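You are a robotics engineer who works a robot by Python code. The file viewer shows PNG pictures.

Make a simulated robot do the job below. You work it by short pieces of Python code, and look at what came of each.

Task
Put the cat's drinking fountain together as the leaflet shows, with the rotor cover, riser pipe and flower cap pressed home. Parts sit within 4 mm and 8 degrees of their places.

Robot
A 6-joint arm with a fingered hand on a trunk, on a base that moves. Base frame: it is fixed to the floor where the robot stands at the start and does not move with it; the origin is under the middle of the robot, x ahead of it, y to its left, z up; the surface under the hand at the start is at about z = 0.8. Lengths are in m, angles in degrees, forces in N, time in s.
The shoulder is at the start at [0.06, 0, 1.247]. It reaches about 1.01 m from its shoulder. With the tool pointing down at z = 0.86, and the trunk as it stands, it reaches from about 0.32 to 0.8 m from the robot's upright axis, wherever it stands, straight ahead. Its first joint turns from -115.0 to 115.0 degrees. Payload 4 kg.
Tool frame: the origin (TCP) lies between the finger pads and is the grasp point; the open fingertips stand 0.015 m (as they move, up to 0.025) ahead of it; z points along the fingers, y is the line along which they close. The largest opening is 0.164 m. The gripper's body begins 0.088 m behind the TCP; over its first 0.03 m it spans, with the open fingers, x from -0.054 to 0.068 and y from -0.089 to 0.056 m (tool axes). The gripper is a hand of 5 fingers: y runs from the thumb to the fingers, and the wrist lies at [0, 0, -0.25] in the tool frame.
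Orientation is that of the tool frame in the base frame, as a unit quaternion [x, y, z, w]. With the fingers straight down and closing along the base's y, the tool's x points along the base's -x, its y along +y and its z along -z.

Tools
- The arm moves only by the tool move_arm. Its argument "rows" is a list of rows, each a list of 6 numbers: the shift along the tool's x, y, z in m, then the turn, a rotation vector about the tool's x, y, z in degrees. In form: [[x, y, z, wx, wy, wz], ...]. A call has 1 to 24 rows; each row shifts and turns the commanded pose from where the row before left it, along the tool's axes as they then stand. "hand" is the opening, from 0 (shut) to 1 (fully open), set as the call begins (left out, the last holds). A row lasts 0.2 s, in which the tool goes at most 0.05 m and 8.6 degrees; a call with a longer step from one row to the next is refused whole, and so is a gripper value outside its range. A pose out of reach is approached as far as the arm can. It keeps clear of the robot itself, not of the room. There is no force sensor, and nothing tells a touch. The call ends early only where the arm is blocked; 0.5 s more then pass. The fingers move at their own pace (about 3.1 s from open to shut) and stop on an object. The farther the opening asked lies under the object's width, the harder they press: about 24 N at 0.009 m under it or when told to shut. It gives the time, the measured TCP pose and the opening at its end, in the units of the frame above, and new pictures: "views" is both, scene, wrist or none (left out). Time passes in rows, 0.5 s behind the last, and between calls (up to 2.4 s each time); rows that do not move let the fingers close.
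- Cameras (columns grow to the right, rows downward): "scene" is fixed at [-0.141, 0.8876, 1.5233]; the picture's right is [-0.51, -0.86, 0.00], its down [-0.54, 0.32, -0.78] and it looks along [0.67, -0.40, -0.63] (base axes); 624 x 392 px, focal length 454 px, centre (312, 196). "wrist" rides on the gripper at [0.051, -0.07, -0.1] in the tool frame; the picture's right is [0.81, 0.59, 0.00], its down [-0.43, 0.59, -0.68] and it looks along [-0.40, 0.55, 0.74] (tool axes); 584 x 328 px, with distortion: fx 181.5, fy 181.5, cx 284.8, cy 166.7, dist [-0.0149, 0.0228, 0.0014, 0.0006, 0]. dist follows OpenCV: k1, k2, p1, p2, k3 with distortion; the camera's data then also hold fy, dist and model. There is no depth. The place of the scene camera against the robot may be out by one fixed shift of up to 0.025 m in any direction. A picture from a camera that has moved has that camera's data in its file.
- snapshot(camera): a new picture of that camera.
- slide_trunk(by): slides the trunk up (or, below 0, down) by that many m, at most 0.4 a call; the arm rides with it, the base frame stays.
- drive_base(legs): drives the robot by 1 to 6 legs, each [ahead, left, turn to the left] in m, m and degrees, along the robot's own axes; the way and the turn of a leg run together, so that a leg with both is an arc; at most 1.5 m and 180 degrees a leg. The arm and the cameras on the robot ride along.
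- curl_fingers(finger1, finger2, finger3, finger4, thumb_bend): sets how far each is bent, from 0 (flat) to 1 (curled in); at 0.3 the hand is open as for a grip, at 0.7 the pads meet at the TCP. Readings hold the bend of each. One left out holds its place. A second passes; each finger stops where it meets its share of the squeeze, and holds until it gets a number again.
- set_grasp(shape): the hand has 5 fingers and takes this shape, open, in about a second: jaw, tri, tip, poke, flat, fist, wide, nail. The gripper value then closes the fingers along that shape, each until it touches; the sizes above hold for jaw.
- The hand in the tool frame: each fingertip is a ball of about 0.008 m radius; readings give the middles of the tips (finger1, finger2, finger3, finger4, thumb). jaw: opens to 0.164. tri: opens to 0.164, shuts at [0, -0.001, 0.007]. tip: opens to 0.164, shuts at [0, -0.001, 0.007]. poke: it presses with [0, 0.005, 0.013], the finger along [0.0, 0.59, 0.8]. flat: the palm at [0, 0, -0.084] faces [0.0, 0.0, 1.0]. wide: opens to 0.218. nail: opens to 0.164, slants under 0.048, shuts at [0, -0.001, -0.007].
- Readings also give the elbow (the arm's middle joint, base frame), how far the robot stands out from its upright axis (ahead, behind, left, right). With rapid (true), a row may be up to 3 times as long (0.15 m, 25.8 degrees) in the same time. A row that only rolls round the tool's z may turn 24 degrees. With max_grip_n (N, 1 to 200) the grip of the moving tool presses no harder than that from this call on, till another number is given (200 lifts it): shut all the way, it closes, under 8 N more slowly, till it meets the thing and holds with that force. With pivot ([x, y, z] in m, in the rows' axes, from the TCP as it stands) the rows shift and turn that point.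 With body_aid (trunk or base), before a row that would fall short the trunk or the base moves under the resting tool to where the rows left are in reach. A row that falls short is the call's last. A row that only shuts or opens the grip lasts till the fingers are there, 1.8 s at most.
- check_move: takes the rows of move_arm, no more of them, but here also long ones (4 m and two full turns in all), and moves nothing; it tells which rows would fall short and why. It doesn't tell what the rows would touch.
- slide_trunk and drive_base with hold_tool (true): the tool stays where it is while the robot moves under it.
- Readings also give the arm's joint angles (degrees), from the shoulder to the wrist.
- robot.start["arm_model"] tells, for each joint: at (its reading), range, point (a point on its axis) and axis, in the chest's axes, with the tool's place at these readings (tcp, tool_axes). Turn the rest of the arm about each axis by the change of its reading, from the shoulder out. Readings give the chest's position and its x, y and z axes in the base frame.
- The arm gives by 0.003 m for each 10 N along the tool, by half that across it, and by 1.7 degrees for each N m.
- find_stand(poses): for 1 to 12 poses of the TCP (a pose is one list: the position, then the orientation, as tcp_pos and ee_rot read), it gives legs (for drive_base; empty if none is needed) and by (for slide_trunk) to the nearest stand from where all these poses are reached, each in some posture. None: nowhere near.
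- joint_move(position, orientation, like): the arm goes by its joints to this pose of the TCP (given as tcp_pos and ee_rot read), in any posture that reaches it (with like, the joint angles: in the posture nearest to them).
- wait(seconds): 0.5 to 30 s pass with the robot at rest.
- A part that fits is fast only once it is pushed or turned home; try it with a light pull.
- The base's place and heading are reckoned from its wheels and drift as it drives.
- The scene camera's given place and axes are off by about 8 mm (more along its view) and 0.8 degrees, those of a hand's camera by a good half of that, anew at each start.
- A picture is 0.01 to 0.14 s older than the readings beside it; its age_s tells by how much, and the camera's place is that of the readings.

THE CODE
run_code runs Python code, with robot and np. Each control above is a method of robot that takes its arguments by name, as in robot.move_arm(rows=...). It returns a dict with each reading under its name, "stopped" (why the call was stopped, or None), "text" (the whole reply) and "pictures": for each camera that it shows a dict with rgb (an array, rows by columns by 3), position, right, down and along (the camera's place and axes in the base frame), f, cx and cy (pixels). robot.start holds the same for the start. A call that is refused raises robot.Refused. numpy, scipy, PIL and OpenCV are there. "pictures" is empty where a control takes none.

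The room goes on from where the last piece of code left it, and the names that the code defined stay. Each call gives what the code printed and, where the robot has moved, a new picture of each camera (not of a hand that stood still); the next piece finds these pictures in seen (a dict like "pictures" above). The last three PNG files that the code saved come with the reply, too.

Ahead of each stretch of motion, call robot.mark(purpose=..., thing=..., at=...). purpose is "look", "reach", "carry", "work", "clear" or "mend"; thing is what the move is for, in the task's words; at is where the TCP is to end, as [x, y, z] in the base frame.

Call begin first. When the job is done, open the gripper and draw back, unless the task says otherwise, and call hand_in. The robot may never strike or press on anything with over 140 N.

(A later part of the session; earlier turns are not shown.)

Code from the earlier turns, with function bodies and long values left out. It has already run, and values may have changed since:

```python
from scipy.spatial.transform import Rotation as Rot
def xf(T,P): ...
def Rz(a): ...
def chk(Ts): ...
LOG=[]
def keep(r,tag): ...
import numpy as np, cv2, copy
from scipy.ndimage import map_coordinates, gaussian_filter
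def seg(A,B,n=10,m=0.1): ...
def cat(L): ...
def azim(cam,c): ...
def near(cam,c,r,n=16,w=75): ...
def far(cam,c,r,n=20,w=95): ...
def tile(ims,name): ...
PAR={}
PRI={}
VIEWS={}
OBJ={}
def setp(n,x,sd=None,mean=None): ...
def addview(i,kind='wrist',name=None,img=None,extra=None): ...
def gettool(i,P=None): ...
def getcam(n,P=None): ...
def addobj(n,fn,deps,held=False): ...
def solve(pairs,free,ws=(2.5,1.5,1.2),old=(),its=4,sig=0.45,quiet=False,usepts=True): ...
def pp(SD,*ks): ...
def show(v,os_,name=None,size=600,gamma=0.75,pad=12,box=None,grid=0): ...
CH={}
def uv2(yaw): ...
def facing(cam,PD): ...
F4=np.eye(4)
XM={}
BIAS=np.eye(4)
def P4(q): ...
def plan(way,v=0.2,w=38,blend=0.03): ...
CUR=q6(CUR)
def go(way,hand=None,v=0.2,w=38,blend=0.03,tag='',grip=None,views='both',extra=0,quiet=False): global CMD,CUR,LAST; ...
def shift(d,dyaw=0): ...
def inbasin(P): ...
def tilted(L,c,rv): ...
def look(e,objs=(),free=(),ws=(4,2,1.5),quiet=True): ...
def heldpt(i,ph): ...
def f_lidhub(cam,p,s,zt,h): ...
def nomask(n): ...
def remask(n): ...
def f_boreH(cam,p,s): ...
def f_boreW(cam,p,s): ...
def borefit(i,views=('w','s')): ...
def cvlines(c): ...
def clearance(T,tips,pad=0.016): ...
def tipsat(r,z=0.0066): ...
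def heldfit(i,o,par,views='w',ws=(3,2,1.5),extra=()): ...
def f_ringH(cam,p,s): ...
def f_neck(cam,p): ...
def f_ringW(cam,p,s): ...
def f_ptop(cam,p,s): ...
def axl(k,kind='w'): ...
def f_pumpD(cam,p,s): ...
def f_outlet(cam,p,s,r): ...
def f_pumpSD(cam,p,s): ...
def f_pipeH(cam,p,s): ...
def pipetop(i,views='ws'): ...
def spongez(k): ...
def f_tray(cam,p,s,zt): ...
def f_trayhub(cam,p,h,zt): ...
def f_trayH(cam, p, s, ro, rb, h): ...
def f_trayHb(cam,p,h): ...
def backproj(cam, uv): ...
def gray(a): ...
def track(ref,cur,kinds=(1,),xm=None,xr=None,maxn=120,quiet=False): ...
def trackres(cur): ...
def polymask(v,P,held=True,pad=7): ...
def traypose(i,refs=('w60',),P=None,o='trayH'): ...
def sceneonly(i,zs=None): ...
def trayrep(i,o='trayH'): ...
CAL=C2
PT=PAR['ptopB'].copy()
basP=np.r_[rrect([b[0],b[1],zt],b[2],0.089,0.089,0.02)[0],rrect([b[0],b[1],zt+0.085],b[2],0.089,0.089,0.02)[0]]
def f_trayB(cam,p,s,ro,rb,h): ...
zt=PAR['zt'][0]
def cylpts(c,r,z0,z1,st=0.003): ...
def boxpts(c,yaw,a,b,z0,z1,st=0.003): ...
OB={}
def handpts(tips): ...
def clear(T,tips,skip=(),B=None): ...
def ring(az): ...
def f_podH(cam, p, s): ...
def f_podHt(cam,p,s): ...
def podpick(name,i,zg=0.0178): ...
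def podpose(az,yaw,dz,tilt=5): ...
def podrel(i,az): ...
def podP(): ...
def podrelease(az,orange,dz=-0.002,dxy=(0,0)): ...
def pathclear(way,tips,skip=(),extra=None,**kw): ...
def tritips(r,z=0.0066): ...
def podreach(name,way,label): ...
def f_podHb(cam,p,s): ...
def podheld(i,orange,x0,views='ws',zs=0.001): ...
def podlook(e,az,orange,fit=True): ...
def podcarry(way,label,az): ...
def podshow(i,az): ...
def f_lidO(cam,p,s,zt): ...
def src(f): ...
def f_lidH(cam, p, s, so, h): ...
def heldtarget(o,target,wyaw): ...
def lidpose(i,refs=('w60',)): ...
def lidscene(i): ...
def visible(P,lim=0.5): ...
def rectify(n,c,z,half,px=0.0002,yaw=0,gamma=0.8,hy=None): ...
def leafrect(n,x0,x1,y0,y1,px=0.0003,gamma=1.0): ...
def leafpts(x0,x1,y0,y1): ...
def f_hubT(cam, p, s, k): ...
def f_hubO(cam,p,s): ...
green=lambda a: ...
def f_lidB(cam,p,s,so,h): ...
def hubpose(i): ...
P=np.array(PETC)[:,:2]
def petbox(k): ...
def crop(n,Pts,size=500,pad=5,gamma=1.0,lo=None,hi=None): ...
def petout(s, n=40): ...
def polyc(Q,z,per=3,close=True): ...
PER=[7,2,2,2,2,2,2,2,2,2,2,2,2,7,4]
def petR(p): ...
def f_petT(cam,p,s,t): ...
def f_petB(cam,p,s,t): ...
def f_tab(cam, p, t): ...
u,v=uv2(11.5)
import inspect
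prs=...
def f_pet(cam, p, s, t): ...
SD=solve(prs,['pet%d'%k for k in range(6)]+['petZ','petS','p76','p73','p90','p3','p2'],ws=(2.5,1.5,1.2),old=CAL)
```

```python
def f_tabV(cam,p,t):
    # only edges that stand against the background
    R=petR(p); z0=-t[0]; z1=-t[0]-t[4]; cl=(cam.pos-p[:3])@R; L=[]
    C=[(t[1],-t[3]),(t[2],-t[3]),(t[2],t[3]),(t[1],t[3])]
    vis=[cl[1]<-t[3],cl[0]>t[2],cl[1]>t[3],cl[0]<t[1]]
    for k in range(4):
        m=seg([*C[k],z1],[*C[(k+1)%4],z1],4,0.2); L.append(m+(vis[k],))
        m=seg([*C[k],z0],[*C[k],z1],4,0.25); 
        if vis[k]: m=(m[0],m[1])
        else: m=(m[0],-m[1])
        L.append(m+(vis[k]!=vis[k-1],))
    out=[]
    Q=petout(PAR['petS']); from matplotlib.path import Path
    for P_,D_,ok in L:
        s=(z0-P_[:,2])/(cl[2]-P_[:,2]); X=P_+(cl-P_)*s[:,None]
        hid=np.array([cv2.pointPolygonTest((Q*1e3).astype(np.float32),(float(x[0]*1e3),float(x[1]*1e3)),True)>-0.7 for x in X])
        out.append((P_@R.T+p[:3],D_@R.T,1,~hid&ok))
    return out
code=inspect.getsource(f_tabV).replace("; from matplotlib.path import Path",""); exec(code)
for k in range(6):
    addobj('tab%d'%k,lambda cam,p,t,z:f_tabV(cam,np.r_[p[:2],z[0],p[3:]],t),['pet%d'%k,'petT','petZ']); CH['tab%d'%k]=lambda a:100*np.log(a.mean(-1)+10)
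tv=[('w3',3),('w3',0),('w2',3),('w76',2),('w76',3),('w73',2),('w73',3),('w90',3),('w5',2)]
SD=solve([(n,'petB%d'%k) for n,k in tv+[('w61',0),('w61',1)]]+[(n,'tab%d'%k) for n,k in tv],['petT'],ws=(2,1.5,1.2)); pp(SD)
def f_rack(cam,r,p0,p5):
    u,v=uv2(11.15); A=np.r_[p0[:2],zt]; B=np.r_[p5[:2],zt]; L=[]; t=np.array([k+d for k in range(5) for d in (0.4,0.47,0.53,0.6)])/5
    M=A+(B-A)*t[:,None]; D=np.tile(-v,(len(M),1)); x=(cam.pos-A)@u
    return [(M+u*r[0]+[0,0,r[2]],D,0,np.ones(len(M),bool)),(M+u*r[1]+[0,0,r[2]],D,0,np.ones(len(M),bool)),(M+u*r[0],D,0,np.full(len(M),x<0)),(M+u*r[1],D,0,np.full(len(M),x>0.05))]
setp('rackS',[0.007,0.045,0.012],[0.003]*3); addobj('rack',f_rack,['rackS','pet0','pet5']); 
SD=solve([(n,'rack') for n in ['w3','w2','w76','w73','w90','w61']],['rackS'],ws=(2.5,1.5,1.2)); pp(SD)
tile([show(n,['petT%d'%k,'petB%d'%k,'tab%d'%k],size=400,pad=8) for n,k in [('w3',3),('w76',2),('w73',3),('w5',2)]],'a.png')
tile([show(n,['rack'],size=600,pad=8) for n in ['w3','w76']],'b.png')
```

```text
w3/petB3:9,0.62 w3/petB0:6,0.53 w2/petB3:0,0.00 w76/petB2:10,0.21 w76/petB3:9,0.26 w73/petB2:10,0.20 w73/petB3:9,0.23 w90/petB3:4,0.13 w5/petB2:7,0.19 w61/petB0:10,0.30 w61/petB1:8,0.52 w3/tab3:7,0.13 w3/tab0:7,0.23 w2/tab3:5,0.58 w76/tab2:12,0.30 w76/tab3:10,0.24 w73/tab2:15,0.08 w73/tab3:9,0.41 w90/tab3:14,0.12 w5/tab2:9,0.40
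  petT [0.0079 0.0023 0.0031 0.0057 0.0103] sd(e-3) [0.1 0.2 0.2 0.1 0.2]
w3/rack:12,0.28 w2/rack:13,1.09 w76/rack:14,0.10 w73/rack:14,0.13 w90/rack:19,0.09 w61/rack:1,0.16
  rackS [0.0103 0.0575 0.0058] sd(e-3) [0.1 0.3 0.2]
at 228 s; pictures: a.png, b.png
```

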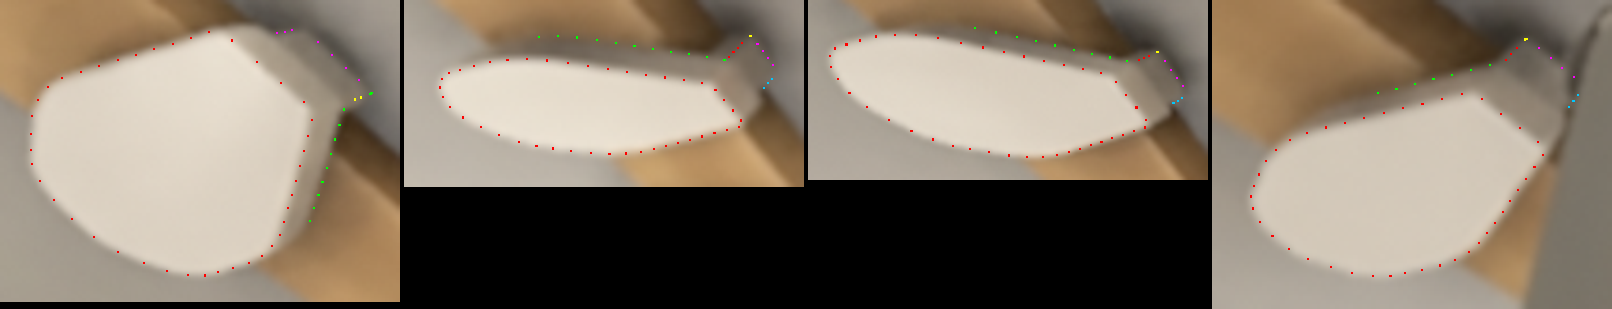

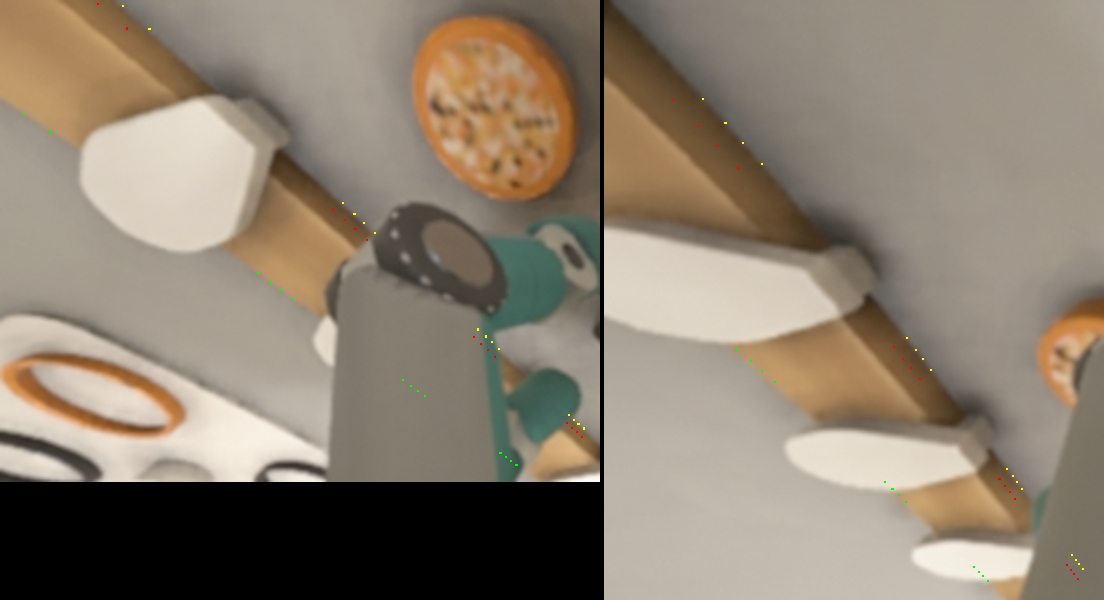

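```python
print([k for k in LAST if k not in('pictures','text')])
J1=np.array([0.107,0.272,0])
prev=None
for k,e in enumerate(LOG):
    if 'raw' not in e: continue
    cm=(BIAS@e['raw'])[:3,3]; rd=np.array(e['r']['tcp_pos']); d=cm-J1; a=np.arctan2(d[1],d[0]); Rm=Rz(-np.degrees(a))
    vis=gettool(k)[:3,3] if 'p%d'%k in PAR and np.any(PAR['p%d'%k]) else np.full(3,np.nan)
    if prev is not None and k>=14:
        print('%3d %-11s'%(k,e['tag']),'dcmd',(Rm@(cm-prev)*1e3).round(1),'read',(Rm@(rd-cm)*1e3).round(1),'vis',(Rm@(vis-cm)*1e3).round(1),'J1',e['r']['joints'][0] if 'joints' in e['r'] else '', 'C' if e.get('contact') else '')
    prev=cm
```

```text
er_ease  dcmd [0. 0. 0.] read [-0.3 -0.9 -1. ] vis [-1.2  0.7  0.3] J1  
 31 cover_regrip dcmd [ 0.4  0.6 -1. ] read [ 0.3  0.4 -1.5] vis [nan nan nan] J1  C
 32 cover_press dcmd [-0.  0. -7.] read [0.2 0.3 4.7] vis [-0.9  1.   6.3] J1  C
 33 cover_press2 dcmd [-0.  0. -5.] read [0.6 0.6 9.4] vis [-0.6  1.2 11. ] J1  C
 34 cover_pull  dcmd [ 0.  -0.  15.5] read [-0.3 -0.5  0.3] vis [-1.3  0.9  0.9] J1  C
 35 cover_back  dcmd [-0.   0.  -5.5] read [ 0.  -0.2  1.5] vis [nan nan nan] J1  C
 36 cover_open  dcmd [0. 0. 0.] read [-1.4 -1.6  0.9] vis [nan nan nan] J1  C
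 37 cover_left  dcmd [ 0.1 -0.  50. ] read [-0.1 -1.4 -0.2] vis [-0.7 -0.6  0.2] J1  
 38 sponge_above dcmd [137.5 -63.5 -42.8] read [-0.6 -0.8 -0.2] vis [-1.3  0.2  0.9] J1  
 39 sponge_down dcmd [  0.8   0.3 -52.7] read [-0.5 -0.5  1.4] vis [-0.3  1.2  1.2] J1  C
 40 sponge_grip dcmd [0. 0. 0.] read [ 0.5 -1.   2.6] vis [nan nan nan] J1  C
 41 sponge_lift dcmd [ 0. -0. 25.] read [-2.1  0.3  0.7] vis [nan nan nan] J1  
 42 sponge_over dcmd [-131.1   77.8   43.5] read [-1.1 -1.2 -1.4] vis [-0.7  0.3 -0. ] J1  
 43 sponge_pre  dcmd [ 0.9 -0.5 -7. ] read [-0.   1.1  0.1] vis [0.  1.6 0.6] J1  
 44 sponge_on1  dcmd [-0.9 -0.9 -7. ] read [ 0.1 -0.4 -1.4] vis [-1.1  1.   0.1] J1  
 45 sponge_on2  dcmd [-0.   0.  -5.8] read [-1.4  0.8  0.5] vis [nan nan nan] J1  C
 46 sponge_open dcmd [0. 0. 0.] read [-1.   1.6 -0.3] vis [nan nan nan] J1  C
 47 sponge_left dcmd [-15.  -13.8  56.1] read [-0.9  0.8 -0.3] vis [-0.7  1.3  0.6] J1  
 48 pipe_above  dcmd [ 565.2 -494.5   55.1] read [-1.5 -0.1  0.6] vis [-1.2  0.8  0.7] J1  
 49 pipe_near   dcmd [  1.    0.9 -36.9] read [-0.2  1.5 -0.1] vis [-1.   1.7  0.3] J1  
 50 pipe_down   dcmd [  0.2  -1.5 -36. ] read [-1.1  1.1 -0.1] vis [nan nan nan] J1  
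 51 pipe_grip   dcmd [0. 0. 0.] read [-1.4  1.  -0.1] vis [-1.   0.5  0.7] J1  C
 52 pipe_out    dcmd [-0.  0. 35.] read [-0.7  1.8 -1.1] vis [-0.3  1.  -0. ] J1  
 53 pipe_over   dcmd [549.7 505.   14.7] read [ 0.5  0.1 -1.9] vis [ 0.8  0.3 -1.3] J1  
 54 pipe_pre    dcmd [  0.3  -1.5 -16. ] read [-0.9 -0.5 -0.1] vis [-0.2  0.6  0.4] J1  
 55 pipe_in1    dcmd [  0.7  -0.3 -11. ] read [-0.4 -0.1 -1.7] vis [-0.5  0.4 -0.3] J1  
 56 pipe_press  dcmd [ -1.7   0.6 -11.5] read [ 1.1 -0.3  6.1] vis [0.3 0.3 6.2] J1  C
 57 pipe_pull   dcmd [0.  0.  9.5] read [-0.3 -1.  -0.9] vis [-0.2 -0.3 -0.5] J1  C
 58 pipe_back   dcmd [-0.6  0.2 -3. ] read [-0.5  1.4 -0.3] vis [nan nan nan] J1  C
 59 pipe_open   dcmd [0. 0. 0.] read [ 0.6 -0.  -1.3] vis [nan nan nan] J1  C
 60 pipe_left   dcmd [ 0.  0. 60.] read [-1.4  1.2 -1.6] vis [-0.4  0.9 -0.5] J1  
 61 tray_above  dcmd [ 480.9 -446.7 -112.2] read [-0.5 -2.8 -2.1] vis [-0.4 -1.7 -2.1] J1  
 62 tray_down   dcmd [  0.1   1.8 -45.5] read [ 1.2 -2.8 -1.6] vis [ 0.  -1.6 -1.5] J1  
 63 tray_grip   dcmd [0. 0. 0.] read [ 1.  -1.8 -1.9] vis [nan nan nan] J1  C
 64 tray_lift   dcmd [ 0. -0. 30.] read [ 0.5 -2.5 -1.2] vis [nan nan nan] J1  
 65 tray_over   dcmd [207.5 621.8 117.3] read [ 1.8 -0.4 -0.1] vis [ 0.3 -0.4 -0. ] J1  
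 66 tray_pre    dcmd [ -0.3   1.1 -10.2] read [ 0.6 -0.9 -1. ] vis [-1.  -1.   0.7] J1  
 67 tray_on1    dcmd [ 0.3 -0.1 -8.5] read [ 0.8  0.9 -0.6] vis [nan nan nan] J1  
 68 tray_on2    dcmd [ -0.3  -0.2 -43. ] read [-0.7 -1.5 -0.3] vis [-0.7 -0.1  0.3] J1  
 69 tray_in     dcmd [  0.2   0.1 -28.5] read [-0.3  0.4  2. ] vis [-0.4 -0.1  2.9] J1  C
 70 tray_open   dcmd [-0.  -0.   2.2] read [ 0.1  0.4 -0.5] vis [nan nan nan] J1  C
 71 tray_left   dcmd [-0. -0. 88.] read [-0.8 -0.2 -1.7] vis [-0.7  0.5 -1.5] J1  
 73 or2_above   dcmd [ 370.9 -493.6 -107.6] read [ 2.1 -1.  -2. ] vis [ 1.6 -0.9 -0.4] J1  
 74 or2_down    dcmd [ -2.9   1.7 -42.6] read [-0.8 -2.2 -2.6] vis [nan nan nan] J1  
 75 or2_grip    dcmd [0. 0. 0.] read [-0.8 -2.2 -2.3] vis [nan nan nan] J1  C
 76 or2_lift    dcmd [ 0. -0. 30.] read [-0.3 -1.8 -2. ] vis [ 0.9 -1.3 -0.6] J1  
 77 or2_over    dcmd [552.  366.8  55.4] read [-1.  -1.5  1.1] vis [-0.5  0.2  1.4] J1  
 78 or2_low     dcmd [  0.3  -0.2 -15.7] read [0.8 0.2 0.4] vis [0.1 0.4 0.9] J1  
 79 pod_set     dcmd [ 0.  0. -2.] read [-0.4 -0.9  1.8] vis [nan nan nan] J1  C
 80 pod_open    dcmd [0. 0. 0.] read [-0.3 -0.6  0.8] vis [nan nan nan] J1  C
 81 pod_left    dcmd [-0.  -0.  88.1] read [-0.7 -0.7 -0.8] vis [-0.  -0.7 -0.5] J1  
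 82 bl1_above   dcmd [ 217.6 -423.6 -113.2] read [ 0.7 -1.5  0.4] vis [nan nan nan] J1  
 83 bl1_down    dcmd [ -1.1   1.3 -43.2] read [ 1.  -2.1 -0.7] vis [nan nan nan] J1  
 84 bl1_grip    dcmd [0. 0. 0.] read [ 1.  -2.1 -0.6] vis [nan nan nan] J1  C
 85 pod_over    dcmd [ 70.7 389.8  85. ] read [-0.5 -1.8  0.2] vis [ 0.1 -1.5  0.9] J1  
 86 bl1_low     dcmd [  0.5   3.3 -15.6] read [ 0.1 -2.  -0.3] vis [ 0.  -1.4 -0.3] J1  
 87 pod_set     dcmd [ 0.   0.  -1.2] read [ 0.1 -1.8  0.8] vis [nan nan nan] J1  C
 88 pod_open    dcmd [0. 0. 0.] read [ 0.4 -1.8  0.4] vis [nan nan nan] J1  C
 89 pod_left    dcmd [-0.  -0.  88.2] read [ 0.3 -0.6  0.6] vis [-0.9 -0.4  1.4] J1  
 90 or1_above   dcmd [ 310.3 -477.6 -113.1] read [-0.1 -0.5  0.5] vis [ 0.1 -0.1  0.6] J1  
 91 or1_down    dcmd [ -0.1   0.5 -43.9] read [ 1.7 -0.9  0.1] vis [nan nan nan] J1  
 92 or1_grip    dcmd [0. 0. 0.] read [ 1.5 -0.5  0.2] vis [nan nan nan] J1  C
 93 pod_over    dcmd [372.3 433.   85.6] read [-0.7 -0.8 -1.7] vis [ 0.2 -0.7 -1.3] J1  
 94 or1_low     dcmd [ -0.4   0.2 -14.1] read [-1.1 -1.   0.2] vis [-0.7 -1.2  1.1] J1  
 95 pod_set     dcmd [ 0.7  0.3 -3. ] read [ 0.9 -0.1  1.8] vis [nan nan nan] J1  C
 96 pod_open    dcmd [0. 0. 0.] read [ 0.6 -0.3 -0.3] vis [nan nan nan] J1  C
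 97 pod_left    dcmd [-0.  -0.  88.4] read [-0.9  0.5  0.2] vis [-0.5  0.1  0.2] J1  
 98 bl2_above   dcmd [ 145.9 -253.8 -113. ] read [ 1.5  0.1 -0.4] vis [nan nan nan] J1  
 99 bl2_down    dcmd [ -0.6   0.6 -42.6] read [ 1.4 -1.  -0.5] vis [nan nan nan] J1  
100 bl2_grip    dcmd [0. 0. 0.] read [ 1.3 -1.1 -0.5] vis [nan nan nan] J1  C
101 pod_over    dcmd [136.  334.9  85. ] read [ 0.5 -1.8 -0.3] vis [ 0.4 -1.8 -0.6] J1  
102 bl2_low     dcmd [ -1.2   2.4 -14.7] read [-0.9 -0.9  0.1] vis [-0.2 -1.3  0.3] J1  
103 pod_set     dcmd [ 0.4 -0.4 -2. ] read [-0.5 -1.2  2.4] vis [nan nan nan] J1  C
104 pod_open    dcmd [0. 0. 0.] read [-0.3  0.8 -1.2] vis [nan nan nan] J1  C
105 pod_left    dcmd [-0.  -0.  87.4] read [-0.3 -1.2 -2. ] vis [-0.2 -1.3 -1.5] J1  
107 lid_above   dcmd [ -75.3 -313.3 -110. ] read [ 0.4  1.  -0.7] vis [ 1.2  0.3 -1. ] J1  
108 lid_down    dcmd [ -1.2  -0.3 -38.6] read [ 0.7 -1.1 -0.5] vis [nan nan nan] J1  
109 lid_grip    dcmd [0. 0. 0.] read [ 0.6 -1.1 -0.7] vis [nan nan nan] J1  C
110 lid_lift    dcmd [ 1.9  3.5 35. ] read [-0.2 -2.   0.1] vis [nan nan nan] J1  
111 lid_over    dcmd [222.1 161.3 111.3] read [ 0.1 -1.5 -0.9] vis [-0.5 -0.3 -1.8] J1  
112 lid_on1     dcmd [  0.6   0.4 -13. ] read [ 0.2 -1.1 -0.6] vis [-0.1 -0.5 -0.6] J1  C
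113 lid_on2     dcmd [ -0.3   0.1 -45.5] read [ 0.2 -1.   0.1] vis [-0.4 -0.4 -0.8] J1  C
114 lid_set     dcmd [ 0.2  0.1 -7.8] read [-0.1 -0.2 -0.8] vis [-0.2 -0.1 -0.7] J1  C
115 lid_set2    dcmd [-0.2 -0.1 -2.5] read [ 0.3 -0.   1.3] vis [ 0.3 -0.   1.5] J1  C
116 lid_open    dcmd [0. 0. 2.] read [ 0.4 -0.7 -2.4] vis [nan nan nan] J1  C
117 hub_above   dcmd [226.9  11.1 -47.9] read [ 0.9  0.9 -1.2] vis [-0.3  1.3 -1.2] J1  
118 hub_down    dcmd [  0.3  -1.3 -39.5] read [-0.4 -0.4  0.3] vis [0.2 0.6 0.5] J1  
119 hub_down2   dcmd [-0.3  0.4 -2.1] read [ 1.1 -0.1 -0.1] vis [nan nan nan] J1  
120 hub_grip    dcmd [0. 0. 0.] read [ 1.1 -0.1 -0.1] vis [nan nan nan] J1  C
121 hub_lift    dcmd [-1.9  1.2 40. ] read [ 0.4 -0.7  0.1] vis [nan nan nan] J1  
122 hub_over    dcmd [-221.7  -17.8  104.9] read [ 0.9 -0.9  0.1] vis [ 0.3 -0.7 -0.9] J1  
123 hub_on1     dcmd [ -0.2   0.8 -10.5] read [-0.5  0.3  0.1] vis [-0.4  0.7  0.8] J1  C
124 hub_on2     dcmd [ 0.4 -1.   0. ] read [-0.2 -0.3 -0.5] vis [-0.  -1.5 -2. ] J1  C
125 hub_set     dcmd [  0.    0.5 -29.5] read [-0.  -0.8  1. ] vis [ 0.2 -1.6  0.8] J1  C
at 228 s; pictures: none, as the robot has not moved
```

```python
robot.mark(purpose='clear',thing='green hub',at=[CUR[0],CUR[1],0.975])
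e=go([shift([-0.0003,0.0002,-0.0004],-0.5)],hand=0.43,v=0.02,tag='hub_open',extra=2,views='none'); e['contact']=True; print(np.array(e['r']['fingertips']))
q=CUR.copy(); q[2]=0.975; q[4:]=0
e=go([q],v=0.12,tag='hub_left',extra=0)
i=look(e); n='w%d'%i
xm=polymask(n,basP+[0,0,0.003],False)|polymask(n,cylpts(PT,0.03,0.9,0.94,0.01),False)
setp('hubW',[*PT[:2],zt+0.1168,101.5,0,0],[0.001,0.001,0.001,4,1,1])
pipeP=cylpts(PT,0.007,0.918,0.94,0.005)
for k in 'ws': XM[k+str(i)]=polymask(k+str(i),pipeP,False,pad=2)
for it in range(2):
    for r_ in ('w60','w71'): track(r_,n,(1,3),xm,polymask(r_,basP,False),quiet=it==0)
    SD=solve([(n,'lidB')]+[(k+str(i),o) for k in 'ws' for o in('hubT','hubO')],['p%d'%i,'hubW'],ws=(2.5,1.5),quiet=it==0)
pp(SD); print(inbasin(PAR['hubW'][:3]),PAR['hubW'][3]-PAR['basin'][2])
tile([show(k+str(i),['hubT','hubO','ptopB'],size=600,pad=12) for k in 'ws'],'a.png')
```

```text
#126 hub_open t=228.6 tcp [0.3626 0.6929 0.9194] d_cmd(mm) [-0.5 -0.4 -1.5] w 0.0688 bend [0.54, 0.54, 0.54, 0.54, 0.53]
[[ 0.0405 -0.0129  0.0072]
 [ 0.0253  0.0335  0.0064]
 [-0.0238  0.0326  0.0048]
 [-0.0393 -0.0129  0.0068]
 [ 0.0005 -0.0426  0.0063]]
#127 hub_left t=230.0 tcp [0.3645 0.6917 0.9748] d_cmd(mm) [ 1.4 -1.6 -0.2] w 0.0709 | cam-derived d(mm) [ 0.4 -0.5  1.6] rot [-0.17  0.03 -0.06] bend [0.53, 0.53, 0.53, 0.53, 0.53]
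 track w60 w127 [ 0 20  0  5] flow [-0.15  0.  ]
 track w71 w127 [ 0 17  0  5] flow [-0.01 -0.04]
w127/lidB:45,0.18 w127/hubT:65,0.19 w127/hubO:36,0.21 s127/hubT:42,0.17 s127/hubO:28,0.18
  p127 [-0.0003 -0.0007  0.0007 -0.0014 -0.0003 -0.0013] sd(e-3) [0.1 0.1 0.2 0.7 0.7 0.4]
  hubW [  0.3631   0.6916   0.9204 101.4318  -0.018   -0.2848] sd(e-3) [  0.2   0.1   0.2 300.8 419.5 388.2]
[[ -1.0366   0.3352 119.0682]] 0.2593662407540762
at 230 s; pictures: scene, wrist, a.png
```

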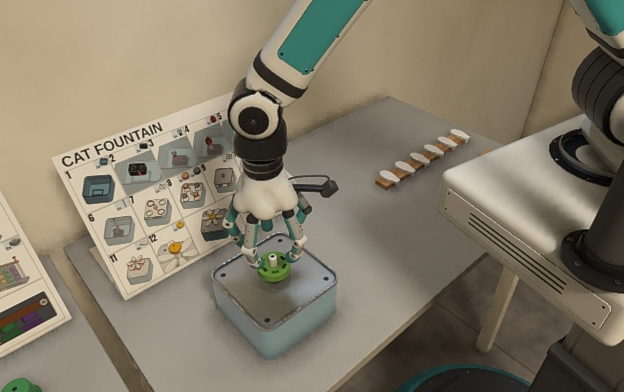

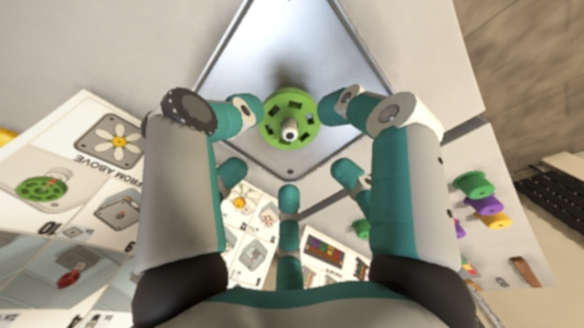

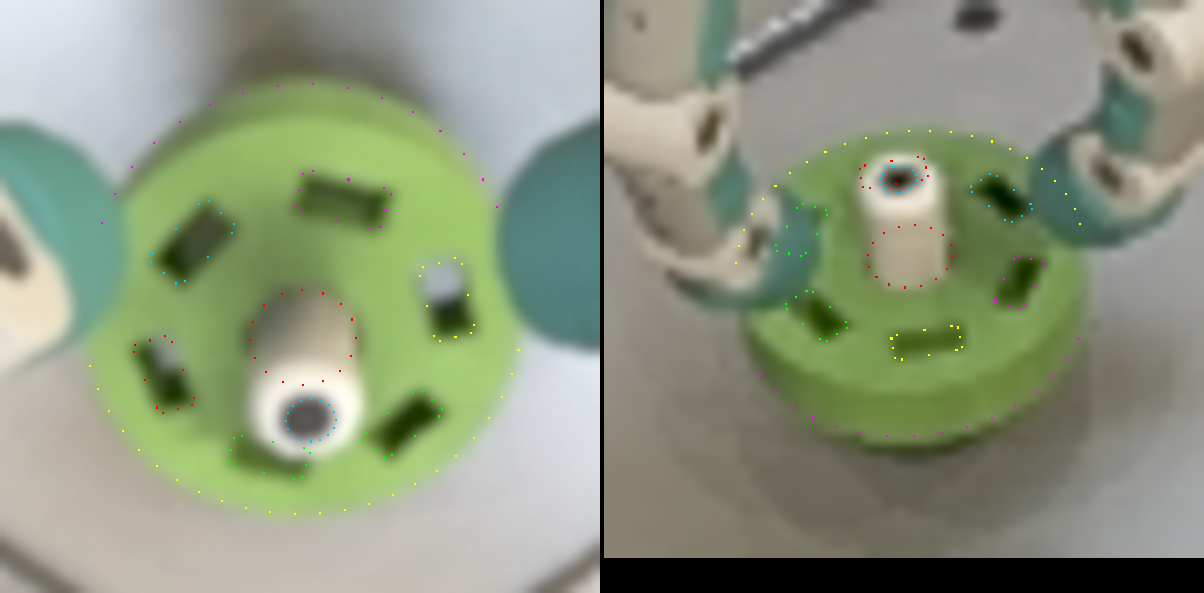

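```python
def avgsnap(cam,n=12):
    A=[robot.snapshot(camera=cam)['pictures'][cam]['rgb'].astype(float) for _ in range(n)]; return np.mean(A,0)
for k,cn in (('w','wrist'),('s','scene')): VIEWS[k+'127']['cam'].rgb=avgsnap(cn,6)
def f_hubF(cam,p,s): return tilted([far(cam,p[:3],s[0],24,88)+(0,),near(cam,p[:3],s[0],16,60)+(0,)],p[:3],p[4:6])
addobj('hubF',f_hubF,['hubW','hubS']); CH['hubF']=lambda a:a*1.0
setp('hubW',PAR['hubW'],[0.002,0.002,0.003,4,0.5,0.5])
SD=solve([('w127','lidB'),('w127','ptopB')]+[(k+'127',o) for k in 'ws' for o in('hubT','hubF')],['p127','hubW'],ws=(1.5,1.2)); pp(SD); print(inbasin(PAR['hubW'][:3]))
setp('ptX',PT,[0.002]*3); print(OBJ['ptopB'][1]); addobj('ptX',OBJ['ptopB'][0],['ptX']+OBJ['ptopB'][1][1:]); 
if 'ptopB' in CH: CH['ptX']=CH['ptopB']
X_={k:XM.pop(k) for k in ('w127','s127')}
SD=solve([(k+'127','ptX') for k in 'ws'],['ptX'],ws=(1.5,1.2)); pp(SD); XM.update(X_)
h=PAR['hubW']
tile([crop('w127',cylpts(h,0.033,h[2]-0.016,h[2]),520),crop('s127',cylpts(h,0.033,h[2]-0.016,h[2]),520),crop('w121',xf(gettool(121)@F4,cylpts((0,0),0.033,-0.018,0)),520)],'a.png')
tile([show(k+'127',['hubT','hubF','hubO','ptX'],size=600,pad=6,gamma=1) for k in 'ws'],'b.png')
```

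```text
w127/lidB:46,0.18 w127/ptopB:0,0.00 w127/hubT:63,0.19 w127/hubF:34,0.10 s127/hubT:41,0.18 s127/hubF:28,0.12
  p127 [-0.0002 -0.0007  0.0007 -0.0016 -0.0006 -0.0013] sd(e-3) [0.1 0.1 0.2 0.7 0.7 0.4]
  hubW [  0.3629   0.6916   0.9206 101.3678  -0.0998  -0.5704] sd(e-3) [  0.2   0.1   0.2 295.  308.7 288.8]
[[ -1.0019   0.5186 119.3147]]
['ptopB', 'pipeHS']
w127/ptX:16,0.12 s127/ptX:16,0.12
  ptX [0.363  0.6921 0.9393] sd(e-3) [0.2 0.2 0.3]
at 230 s; pictures: a.png, b.png
```

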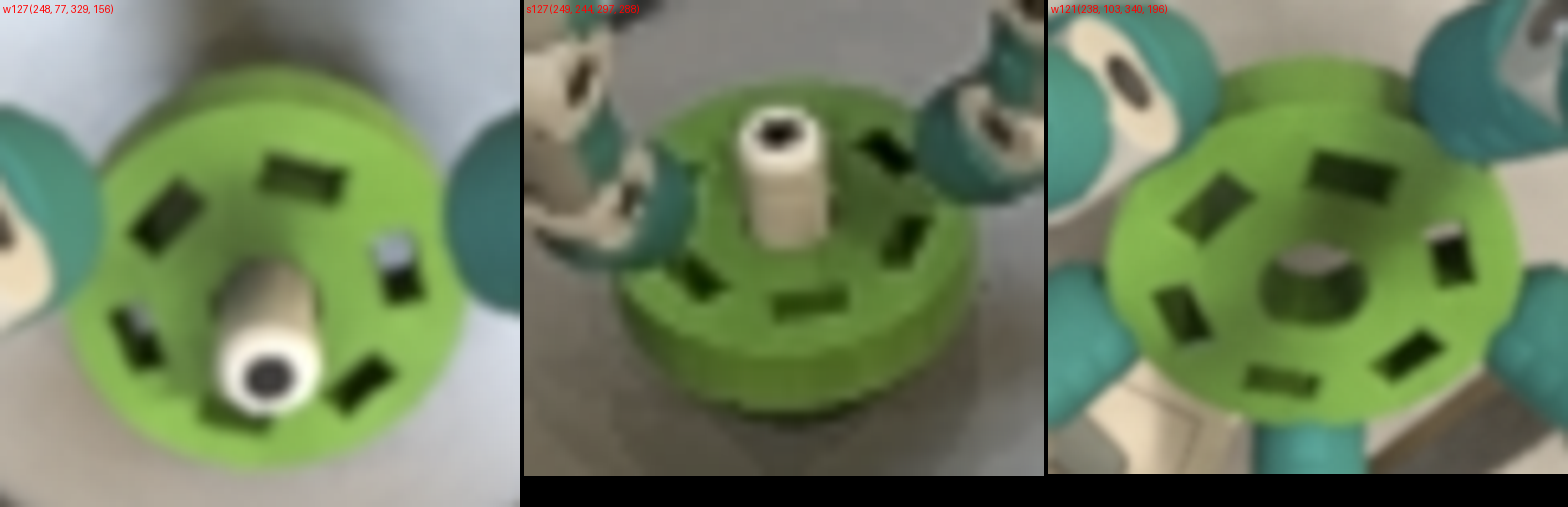

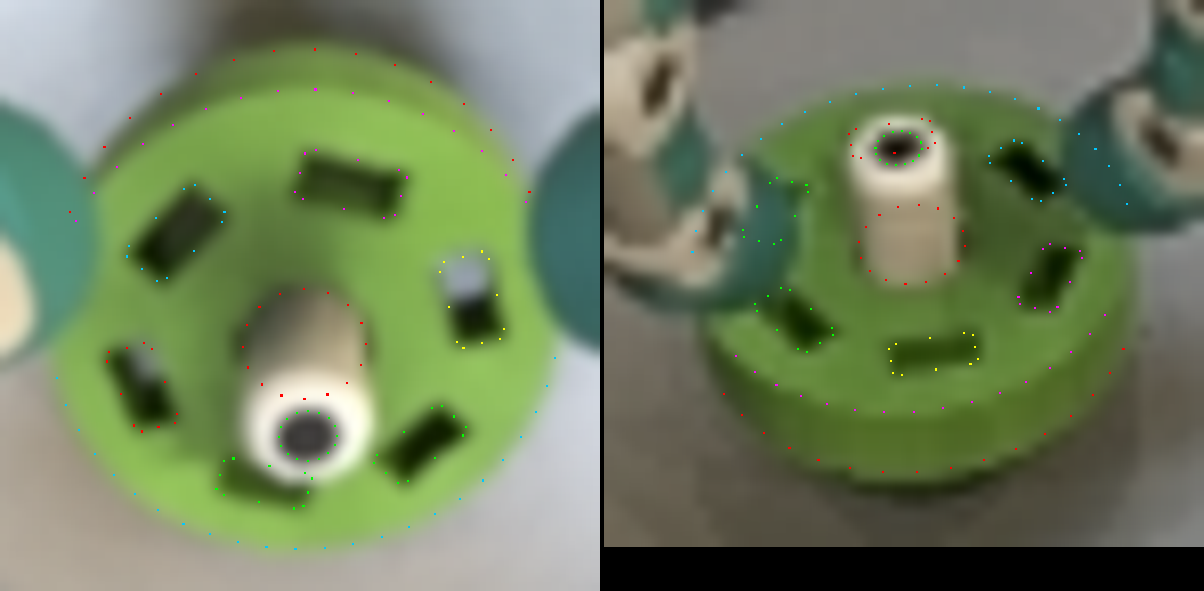

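```python
def wallprof(n,c,R=np.eye(3),w=12):
    cam=getcam(n); a0=azim(cam,c); zs=np.arange(-0.022,0.006,0.0002); out=0
    for a in a0+np.linspace(-w,w,7):
        u,_=uv2(a); Pp=c+(u*0.0295+np.outer(zs,[0,0,1]))@R.T; uv=cam.proj(Pp)
        out=out+np.stack([map_coordinates(np.asarray(cam.rgb,float)[...,k],[uv[:,1],uv[:,0]],order=3) for k in range(3)],1)/7
    return zs,out
rows=[]
def prof(n,c):
    zs,o=wallprof(n,c); g=(o[:,1]-o[:,2])/(o.sum(1)/3+1); l=o[:,1]
    print(n,'G',np.round(l[::5]).astype(int).tolist()); print('    chroma',np.round(g[::5]*100).astype(int).tolist())
print(np.round(np.arange(-22,6,1)).tolist())
prof('w118',np.array([0.4651,0.8928,zt+0.012])); prof('w117',np.array([0.4651,0.8928,zt+0.012])); prof('s0',np.array([0.4651,0.8928,zt+0.012]))
prof('w121',heldpt(121,[-0.0009,-0.0003,-0.0031])); prof('w122',heldpt(122,[-0.0009,-0.0005,-0.0029])); prof('s122',heldpt(122,[-0.0009,-0.0005,-0.0029]))
prof('w127',PAR['hubW'][:3]); prof('s127',PAR['hubW'][:3])
```

```text
[-22, -21, -20, -19, -18, -17, -16, -15, -14, -13, -12, -11, -10, -9, -8, -7, -6, -5, -4, -3, -2, -1, 0, 1, 2, 3, 4, 5]
w118 G [136, 134, 131, 128, 125, 122, 120, 118, 114, 109, 102, 99, 99, 100, 100, 100, 101, 101, 101, 101, 105, 116, 133, 148, 156, 158, 157, 157]
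    chroma [8, 8, 8, 8, 8, 9, 10, 14, 21, 31, 44, 57, 66, 69, 71, 71, 70, 70, 70, 73, 76, 76, 73, 71, 73, 75, 77, 77]
w117 G [155, 154, 153, 152, 151, 150, 148, 144, 139, 132, 126, 122, 119, 120, 121, 123, 124, 125, 128, 131, 138, 147, 156, 164, 170, 173, 174, 173]
    chroma [8, 8, 8, 8, 9, 11, 13, 17, 22, 29, 37, 46, 54, 60, 64, 66, 67, 69, 71, 72, 73, 72, 72, 72, 72, 74, 75, 76]
s0 G [128, 128, 127, 126, 126, 125, 124, 119, 111, 100, 91, 86, 85, 88, 90, 93, 94, 94, 93, 93, 98, 110, 128, 145, 154, 156, 154, 152]
    chroma [9, 9, 9, 10, 10, 12, 14, 18, 24, 33, 45, 58, 68, 73, 77, 79, 82, 86, 91, 96, 95, 87, 76, 69, 66, 68, 71, 72]
w121 G [156, 155, 154, 153, 152, 152, 152, 152, 152, 151, 149, 147, 147, 148, 148, 148, 147, 147, 147, 146, 146, 149, 155, 159, 160, 160, 160, 159]
    chroma [9, 9, 10, 10, 10, 11, 13, 17, 24, 33, 45, 56, 64, 68, 70, 71, 71, 71, 72, 73, 75, 75, 74, 74, 75, 76, 77, 77]
w122 G [91, 90, 89, 86, 84, 82, 81, 81, 82, 83, 83, 82, 82, 82, 82, 82, 81, 81, 80, 79, 79, 80, 84, 90, 94, 95, 96, 96]
    chroma [11, 12, 13, 15, 17, 19, 22, 25, 30, 36, 43, 51, 55, 58, 59, 60, 60, 59, 60, 61, 63, 65, 66, 66, 67, 69, 70, 70]
s122 G [116, 116, 116, 116, 118, 121, 124, 124, 117, 109, 103, 103, 105, 107, 108, 108, 108, 108, 108, 108, 110, 115, 122, 128, 131, 132, 134, 133]
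    chroma [17, 17, 17, 17, 18, 19, 21, 26, 34, 46, 59, 70, 77, 82, 85, 87, 88, 89, 91, 93, 92, 89, 84, 80, 79, 77, 75, 73]
w127 G [72, 71, 71, 72, 74, 77, 82, 90, 99, 108, 116, 123, 128, 131, 133, 134, 134, 134, 135, 138, 143, 150, 159, 167, 173, 177, 178, 178]
    chroma [20, 21, 23, 26, 30, 34, 38, 41, 45, 48, 50, 53, 56, 58, 60, 63, 65, 67, 69, 70, 71, 70, 69, 69, 69, 69, 70, 71]
s127 G [67, 67, 65, 61, 52, 44, 42, 53, 74, 95, 107, 110, 108, 107, 107, 107, 107, 106, 105, 107, 113, 122, 131, 135, 136, 136, 136, 135]
    chroma [18, 18, 19, 23, 32, 52, 76, 78, 68, 62, 64, 70, 78, 83, 86, 87, 88, 91, 94, 95, 91, 83, 78, 76, 77, 77, 75, 73]
at 230 s; pictures: none, as the robot has not moved
```

```python
PP=cylpts(PT,0.016,0.875,0.945,0.006)
vs=visible(cylpts(PT,0.008,0.89,0.94,0.006),0.85); print(vs[:14])
tile([crop(v[0],PP,420,pad=3,gamma=1.3) for v in vs[:5]],'a.png')
tile([crop(n,PP,500,pad=3) for n in ['s107','s110','s117','s118','s121']],'b.png')
A=np.mean([np.asarray(getcam(n).rgb,float) for n in ['s117','s118','s121']],0); addview(117,'scene','s117a',A)
setp('bossS',PAR['lidHubS'],[0.001,0.003,0.001])
addobj('bossW',lambda cam,p,s,h:f_lidhub(cam,p[:2],s,[p[2]],h)[::2],['lidW','lidS','bossS']); CH['bossW']=lambda a:a.mean(-1)
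SD=solve([('s117a','bossW')],['bossS'],ws=(1.5,1.2)); pp(SD)
show('s117a',['bossW','ptopB'],'c.png',size=700,pad=8,gamma=1)
```

```text
[('w86', np.float64(0.154), np.float64(1.0), 38), ('w94', np.float64(0.156), np.float64(1.0), 37), ('w102', np.float64(0.155), np.float64(1.0), 37), ('w93', np.float64(0.161), np.float64(0.94), 34), ('w101', np.float64(0.161), np.float64(0.97), 34), ('w125', np.float64(0.136), np.float64(0.88), 34), ('w12', np.float64(0.138), np.float64(1.0), 33), ('w85', np.float64(0.166), np.float64(0.96), 33), ('w123', np.float64(0.16), np.float64(1.0), 28), ('w124', np.float64(0.157), np.float64(1.0), 28), ('w122', np.float64(0.167), np.float64(1.0), 26), ('w71', np.float64(0.174), np.float64(1.0), 25), ('w60', np.float64(0.185), np.float64(0.99), 24), ('w127', np.float64(0.18), np.float64(1.0), 24)]
s117a/bossW:35,0.12
  bossS [0.0153 0.0253 0.0078] sd(e-3) [0.2 0.4 1. ]
at 230 s; pictures: a.png, b.png, c.png
```

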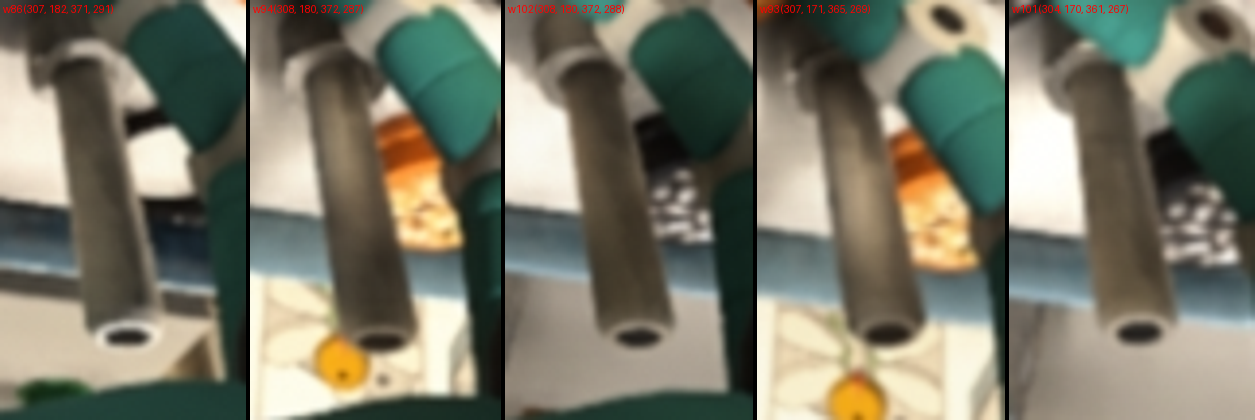

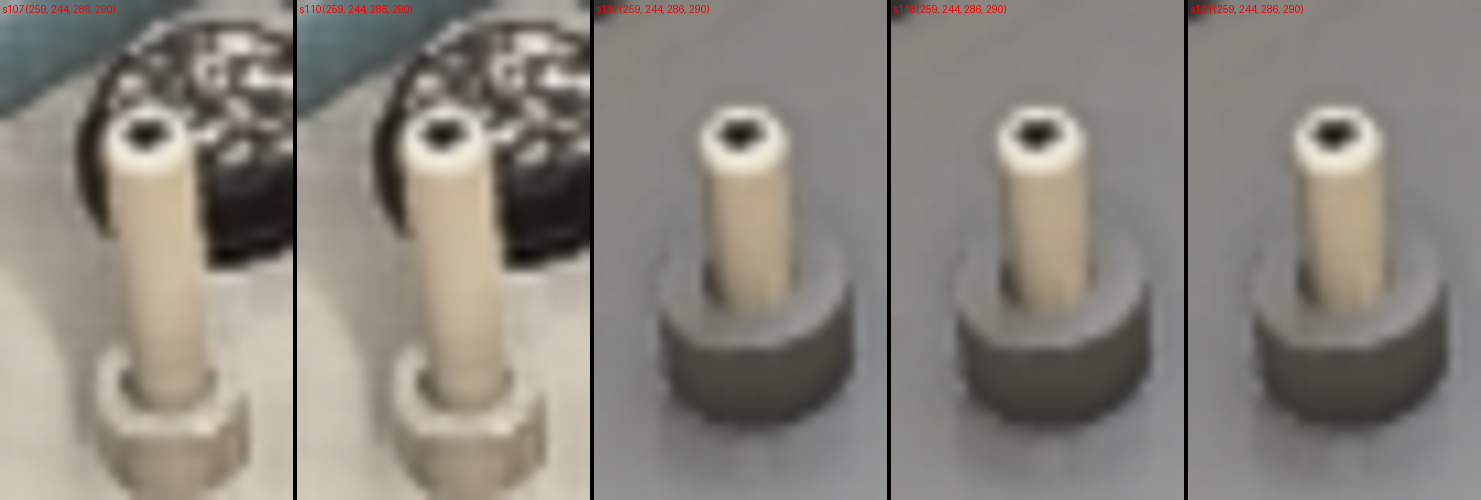

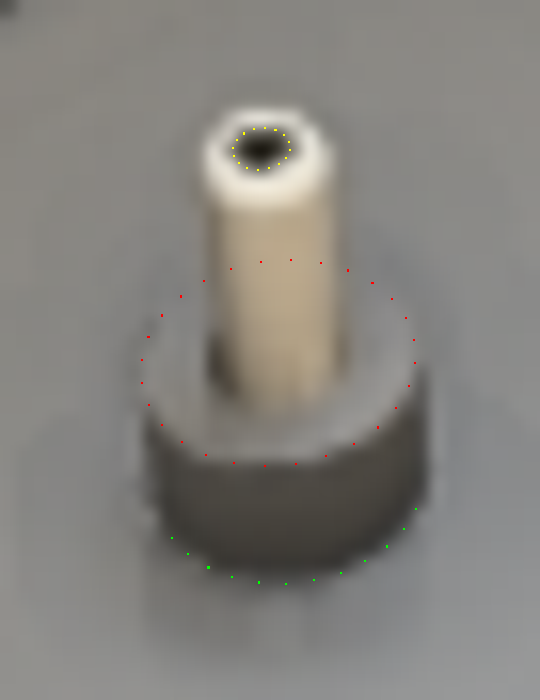

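```python
for n in ['s117a','s122','s125','s127']:
    setp('lidX',PAR['lidW'],[1e-8,1e-8,0.003,1e-8,0.5,0.5]); addobj('lidX',f_lidB,['lidX','lidS','lidOS','lidHubS'])
    SD=solve([(n,'lidX')],['lidX'],ws=(1.5,1.2),quiet=True); print(n,((PAR['lidX'][2]-zt)*1e3).round(2),PAR['lidX'][4:].round(2))
for n in ['s125','s127','w125','w127']:
    setp('hubX',[*PT[:2],0.919,101.4,0,0],[0.0003,0.0003,0.004,3,0.5,0.5]); addobj('hubXT',f_hubT,['hubX','hubS','slotS']); addobj('hubXF',f_hubF,['hubX','hubS']); CH['hubXT']=CH['hubT']; CH['hubXF']=CH['hubF']
    SD=solve([(n,'hubXT'),(n,'hubXF')],['hubX'],ws=(2,1.5,1.2),quiet=True); print(n,((PAR['hubX'][:3]-[*PT[:2],zt])*1e3).round(2),PAR['hubX'][3:].round(2),(SD['hubX'][:3]*1e3).round(2))
tile([crop(n,cylpts(PT,0.04,0.885,0.942,0.006),520,pad=3) for n in ['s117a','s125','s127']],'a.png')
vs=visible(leafpts(0.8,0.96,0.32,0.52),0.7); print(vs[:6])
tile([leafrect(v[0],0.78,0.98,0.3,0.6,0.00018) for v in vs[:3]],'b.png')
```

```text
s117a 78.94 [0.07 0.25]
s122 78.82 [0.14 0.38]
s125 78.95 [0.14 0.3 ]
s127 79.07 [0.08 0.18]
s125 [ -0.04  -0.1  119.79] [102.47  -0.04  -0.08] [0.28 0.2  0.41]
s127 [ -0.21  -0.49 119.65] [101.84  -0.    -0.33] [0.28 0.19 0.37]
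w125 [  0.95  -0.55 118.46] [101.73  -0.16  -0.25] [0.14 0.19 0.29]
w127 [  0.25  -0.6  118.9 ] [101.41   0.14  -0.41] [0.13 0.18 0.4 ]
[('w122', np.float64(0.373), np.float64(0.81), 77), ('w127', np.float64(0.38), np.float64(0.89), 70), ('w0', np.float64(0.641), np.float64(1.0), 16), ('w1', np.float64(0.64), np.float64(1.0), 16)]
at 230 s; pictures: a.png, b.png
```

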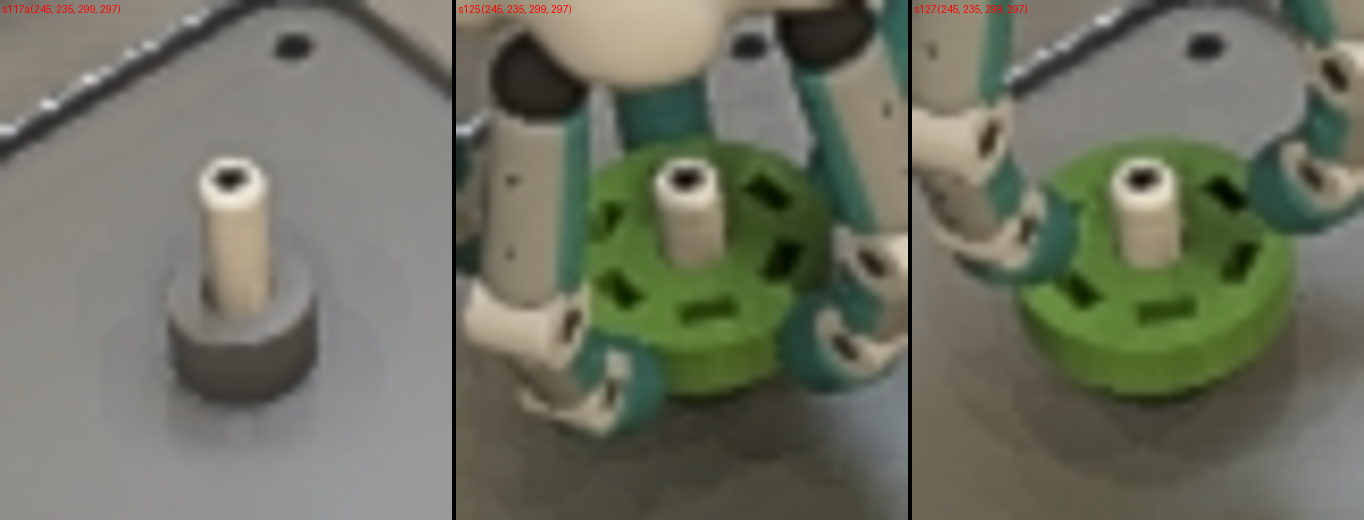

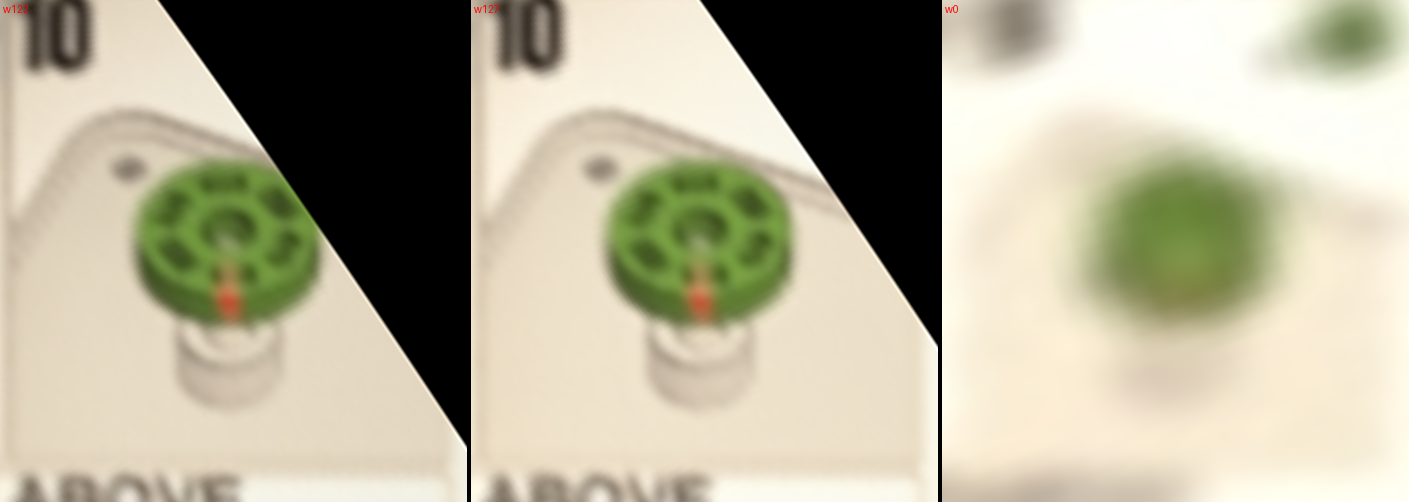

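```python
PAR['hubS'][1]=0.013; PAR['hubW'][:]=[0.3629,0.6919,0.9203,101.4,0,0]
PAR['rackS'][:]=[0.0103,0.050,0.012]
for k in range(6): PAR['pet%d'%k][2]=PAR['petZ'][0]; 
def petpts(p,st=0.002):
    Q=petout(PAR['petS']); E=polyc(Q,0,[14,4,4,4,3,3,3,3,3,3,4,4,4,14,6])[0]; g=np.stack(np.meshgrid(np.arange(0.001,0.06,st),np.arange(-0.014,0.0141,st)),-1).reshape(-1,2)
    g=g[[cv2.pointPolygonTest((Q*1e3).astype(np.float32),(float(x*1e3),float(y*1e3)),False)>0 for x,y in g]]
    X=np.r_[E,E-[0,0,0.004],E-[0,0,0.008],np.c_[g,np.zeros(len(g))],boxpts((0.005,0),0,0.0025,0.005,-0.018,-0.008,0.003)]
    return X@petR(p).T+p[:3]
for k in range(6): OB['pet%d'%k]=petpts(PAR['pet%d'%k])
u,v=uv2(11.15); m=(PAR['pet0'][:3]+PAR['pet5'][:3])/2+u*0.030; OB['rack']=boxpts(m[:2],11.15,0.020,0.185,zt,zt+0.012)
OB['hub']=cylpts(PT,0.0295,0.907,0.9203)
XC=0.038
def petgrasp(k,z,B=False,xc=None):
    p=PAR['pet%d'%k]; u,v=uv2(p[3] if k<4 else 11.15); c=p[:3]+u*(xc or XC)+v*0.0012*(-1 if B else 1); return np.array([c[0],c[1],z,(p[3] if k<4 else 11.15)-(180 if B else 0),0,0])
g=petgrasp(5,zt+0.0258); print(g, clear(P4(g),tritips(0.0268),skip=['rack']), clear(P4(g),tritips(0.0268),skip=['rack','pet5']))
a=petgrasp(5,zt+0.052)
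way=[[0.42,0.55,0.978,3,0,0],[0.61,0.03,0.91,10,0,0],[a[0],a[1],0.885,a[3],0,0],a]
cl=pathclear(way,tritips(0.09),blend=0.05); cl2=pathclear(way,tritips(0.0268),blend=0.05); print(cl,cl2)
print(chk([P4(x) for x in plan(way,0.23,38,0.05)]))
robot.mark(purpose='reach',thing='petal',at=list(map(float,g[:3])))
r=robot.set_grasp(shape='tri'); keep(r,'tri')
e=go(way,hand=0.229,grip=12,v=0.23,blend=0.05,tag='pet5_above',extra=1); print(np.array(e['r']['fingertips']))
i=look(e); n='w%d'%i
tile([show(n,['petT5','petB5','tab5','petT4','rack'],size=900,box=(120,0,460,260))],'a.png')
```

```text
[ 0.6337 -0.0371  0.8271 11.15    0.      0.    ] (np.float64(1.9), 'pet5', 4) (np.float64(8.5), 'pet4', 1)
(np.float64(21.8), 'pet4', 1, [0.634, -0.037, 0.853, 11.15]) (np.float64(18.9), 'pet5', 4, [0.634, -0.037, 0.853, 11.15])
every row is in reach
fingertips at the last pose, as now bent (base frame): [[0.596, -0.059, 0.844], [0.602, -0.008, 0.845], [0.651, 0.001, 0.845], [0.676, -0.044, 0.844], [0.641, -0.08, 0.845]]
#129 pet5_above t=236.2 tcp [ 0.6343 -0.0381  0.8518] d_cmd(mm) [ 0.6 -1.  -1.5] w 0.0388 | cam-derived d(mm) [ 0.1  0.4 -1.5] rot [ 0.17 -0.28 -0.36] bend [0.0, 0.61, 0.61, 0.0, 0.6]
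[[ 0.1135 -0.0374 -0.0118]
 [ 0.0163  0.0218  0.007 ]
 [-0.0163  0.0223  0.0064]
 [-0.1122 -0.0365 -0.0104]
 [ 0.0002 -0.0268  0.0055]]
at 236 s; pictures: scene, wrist, a.png
```

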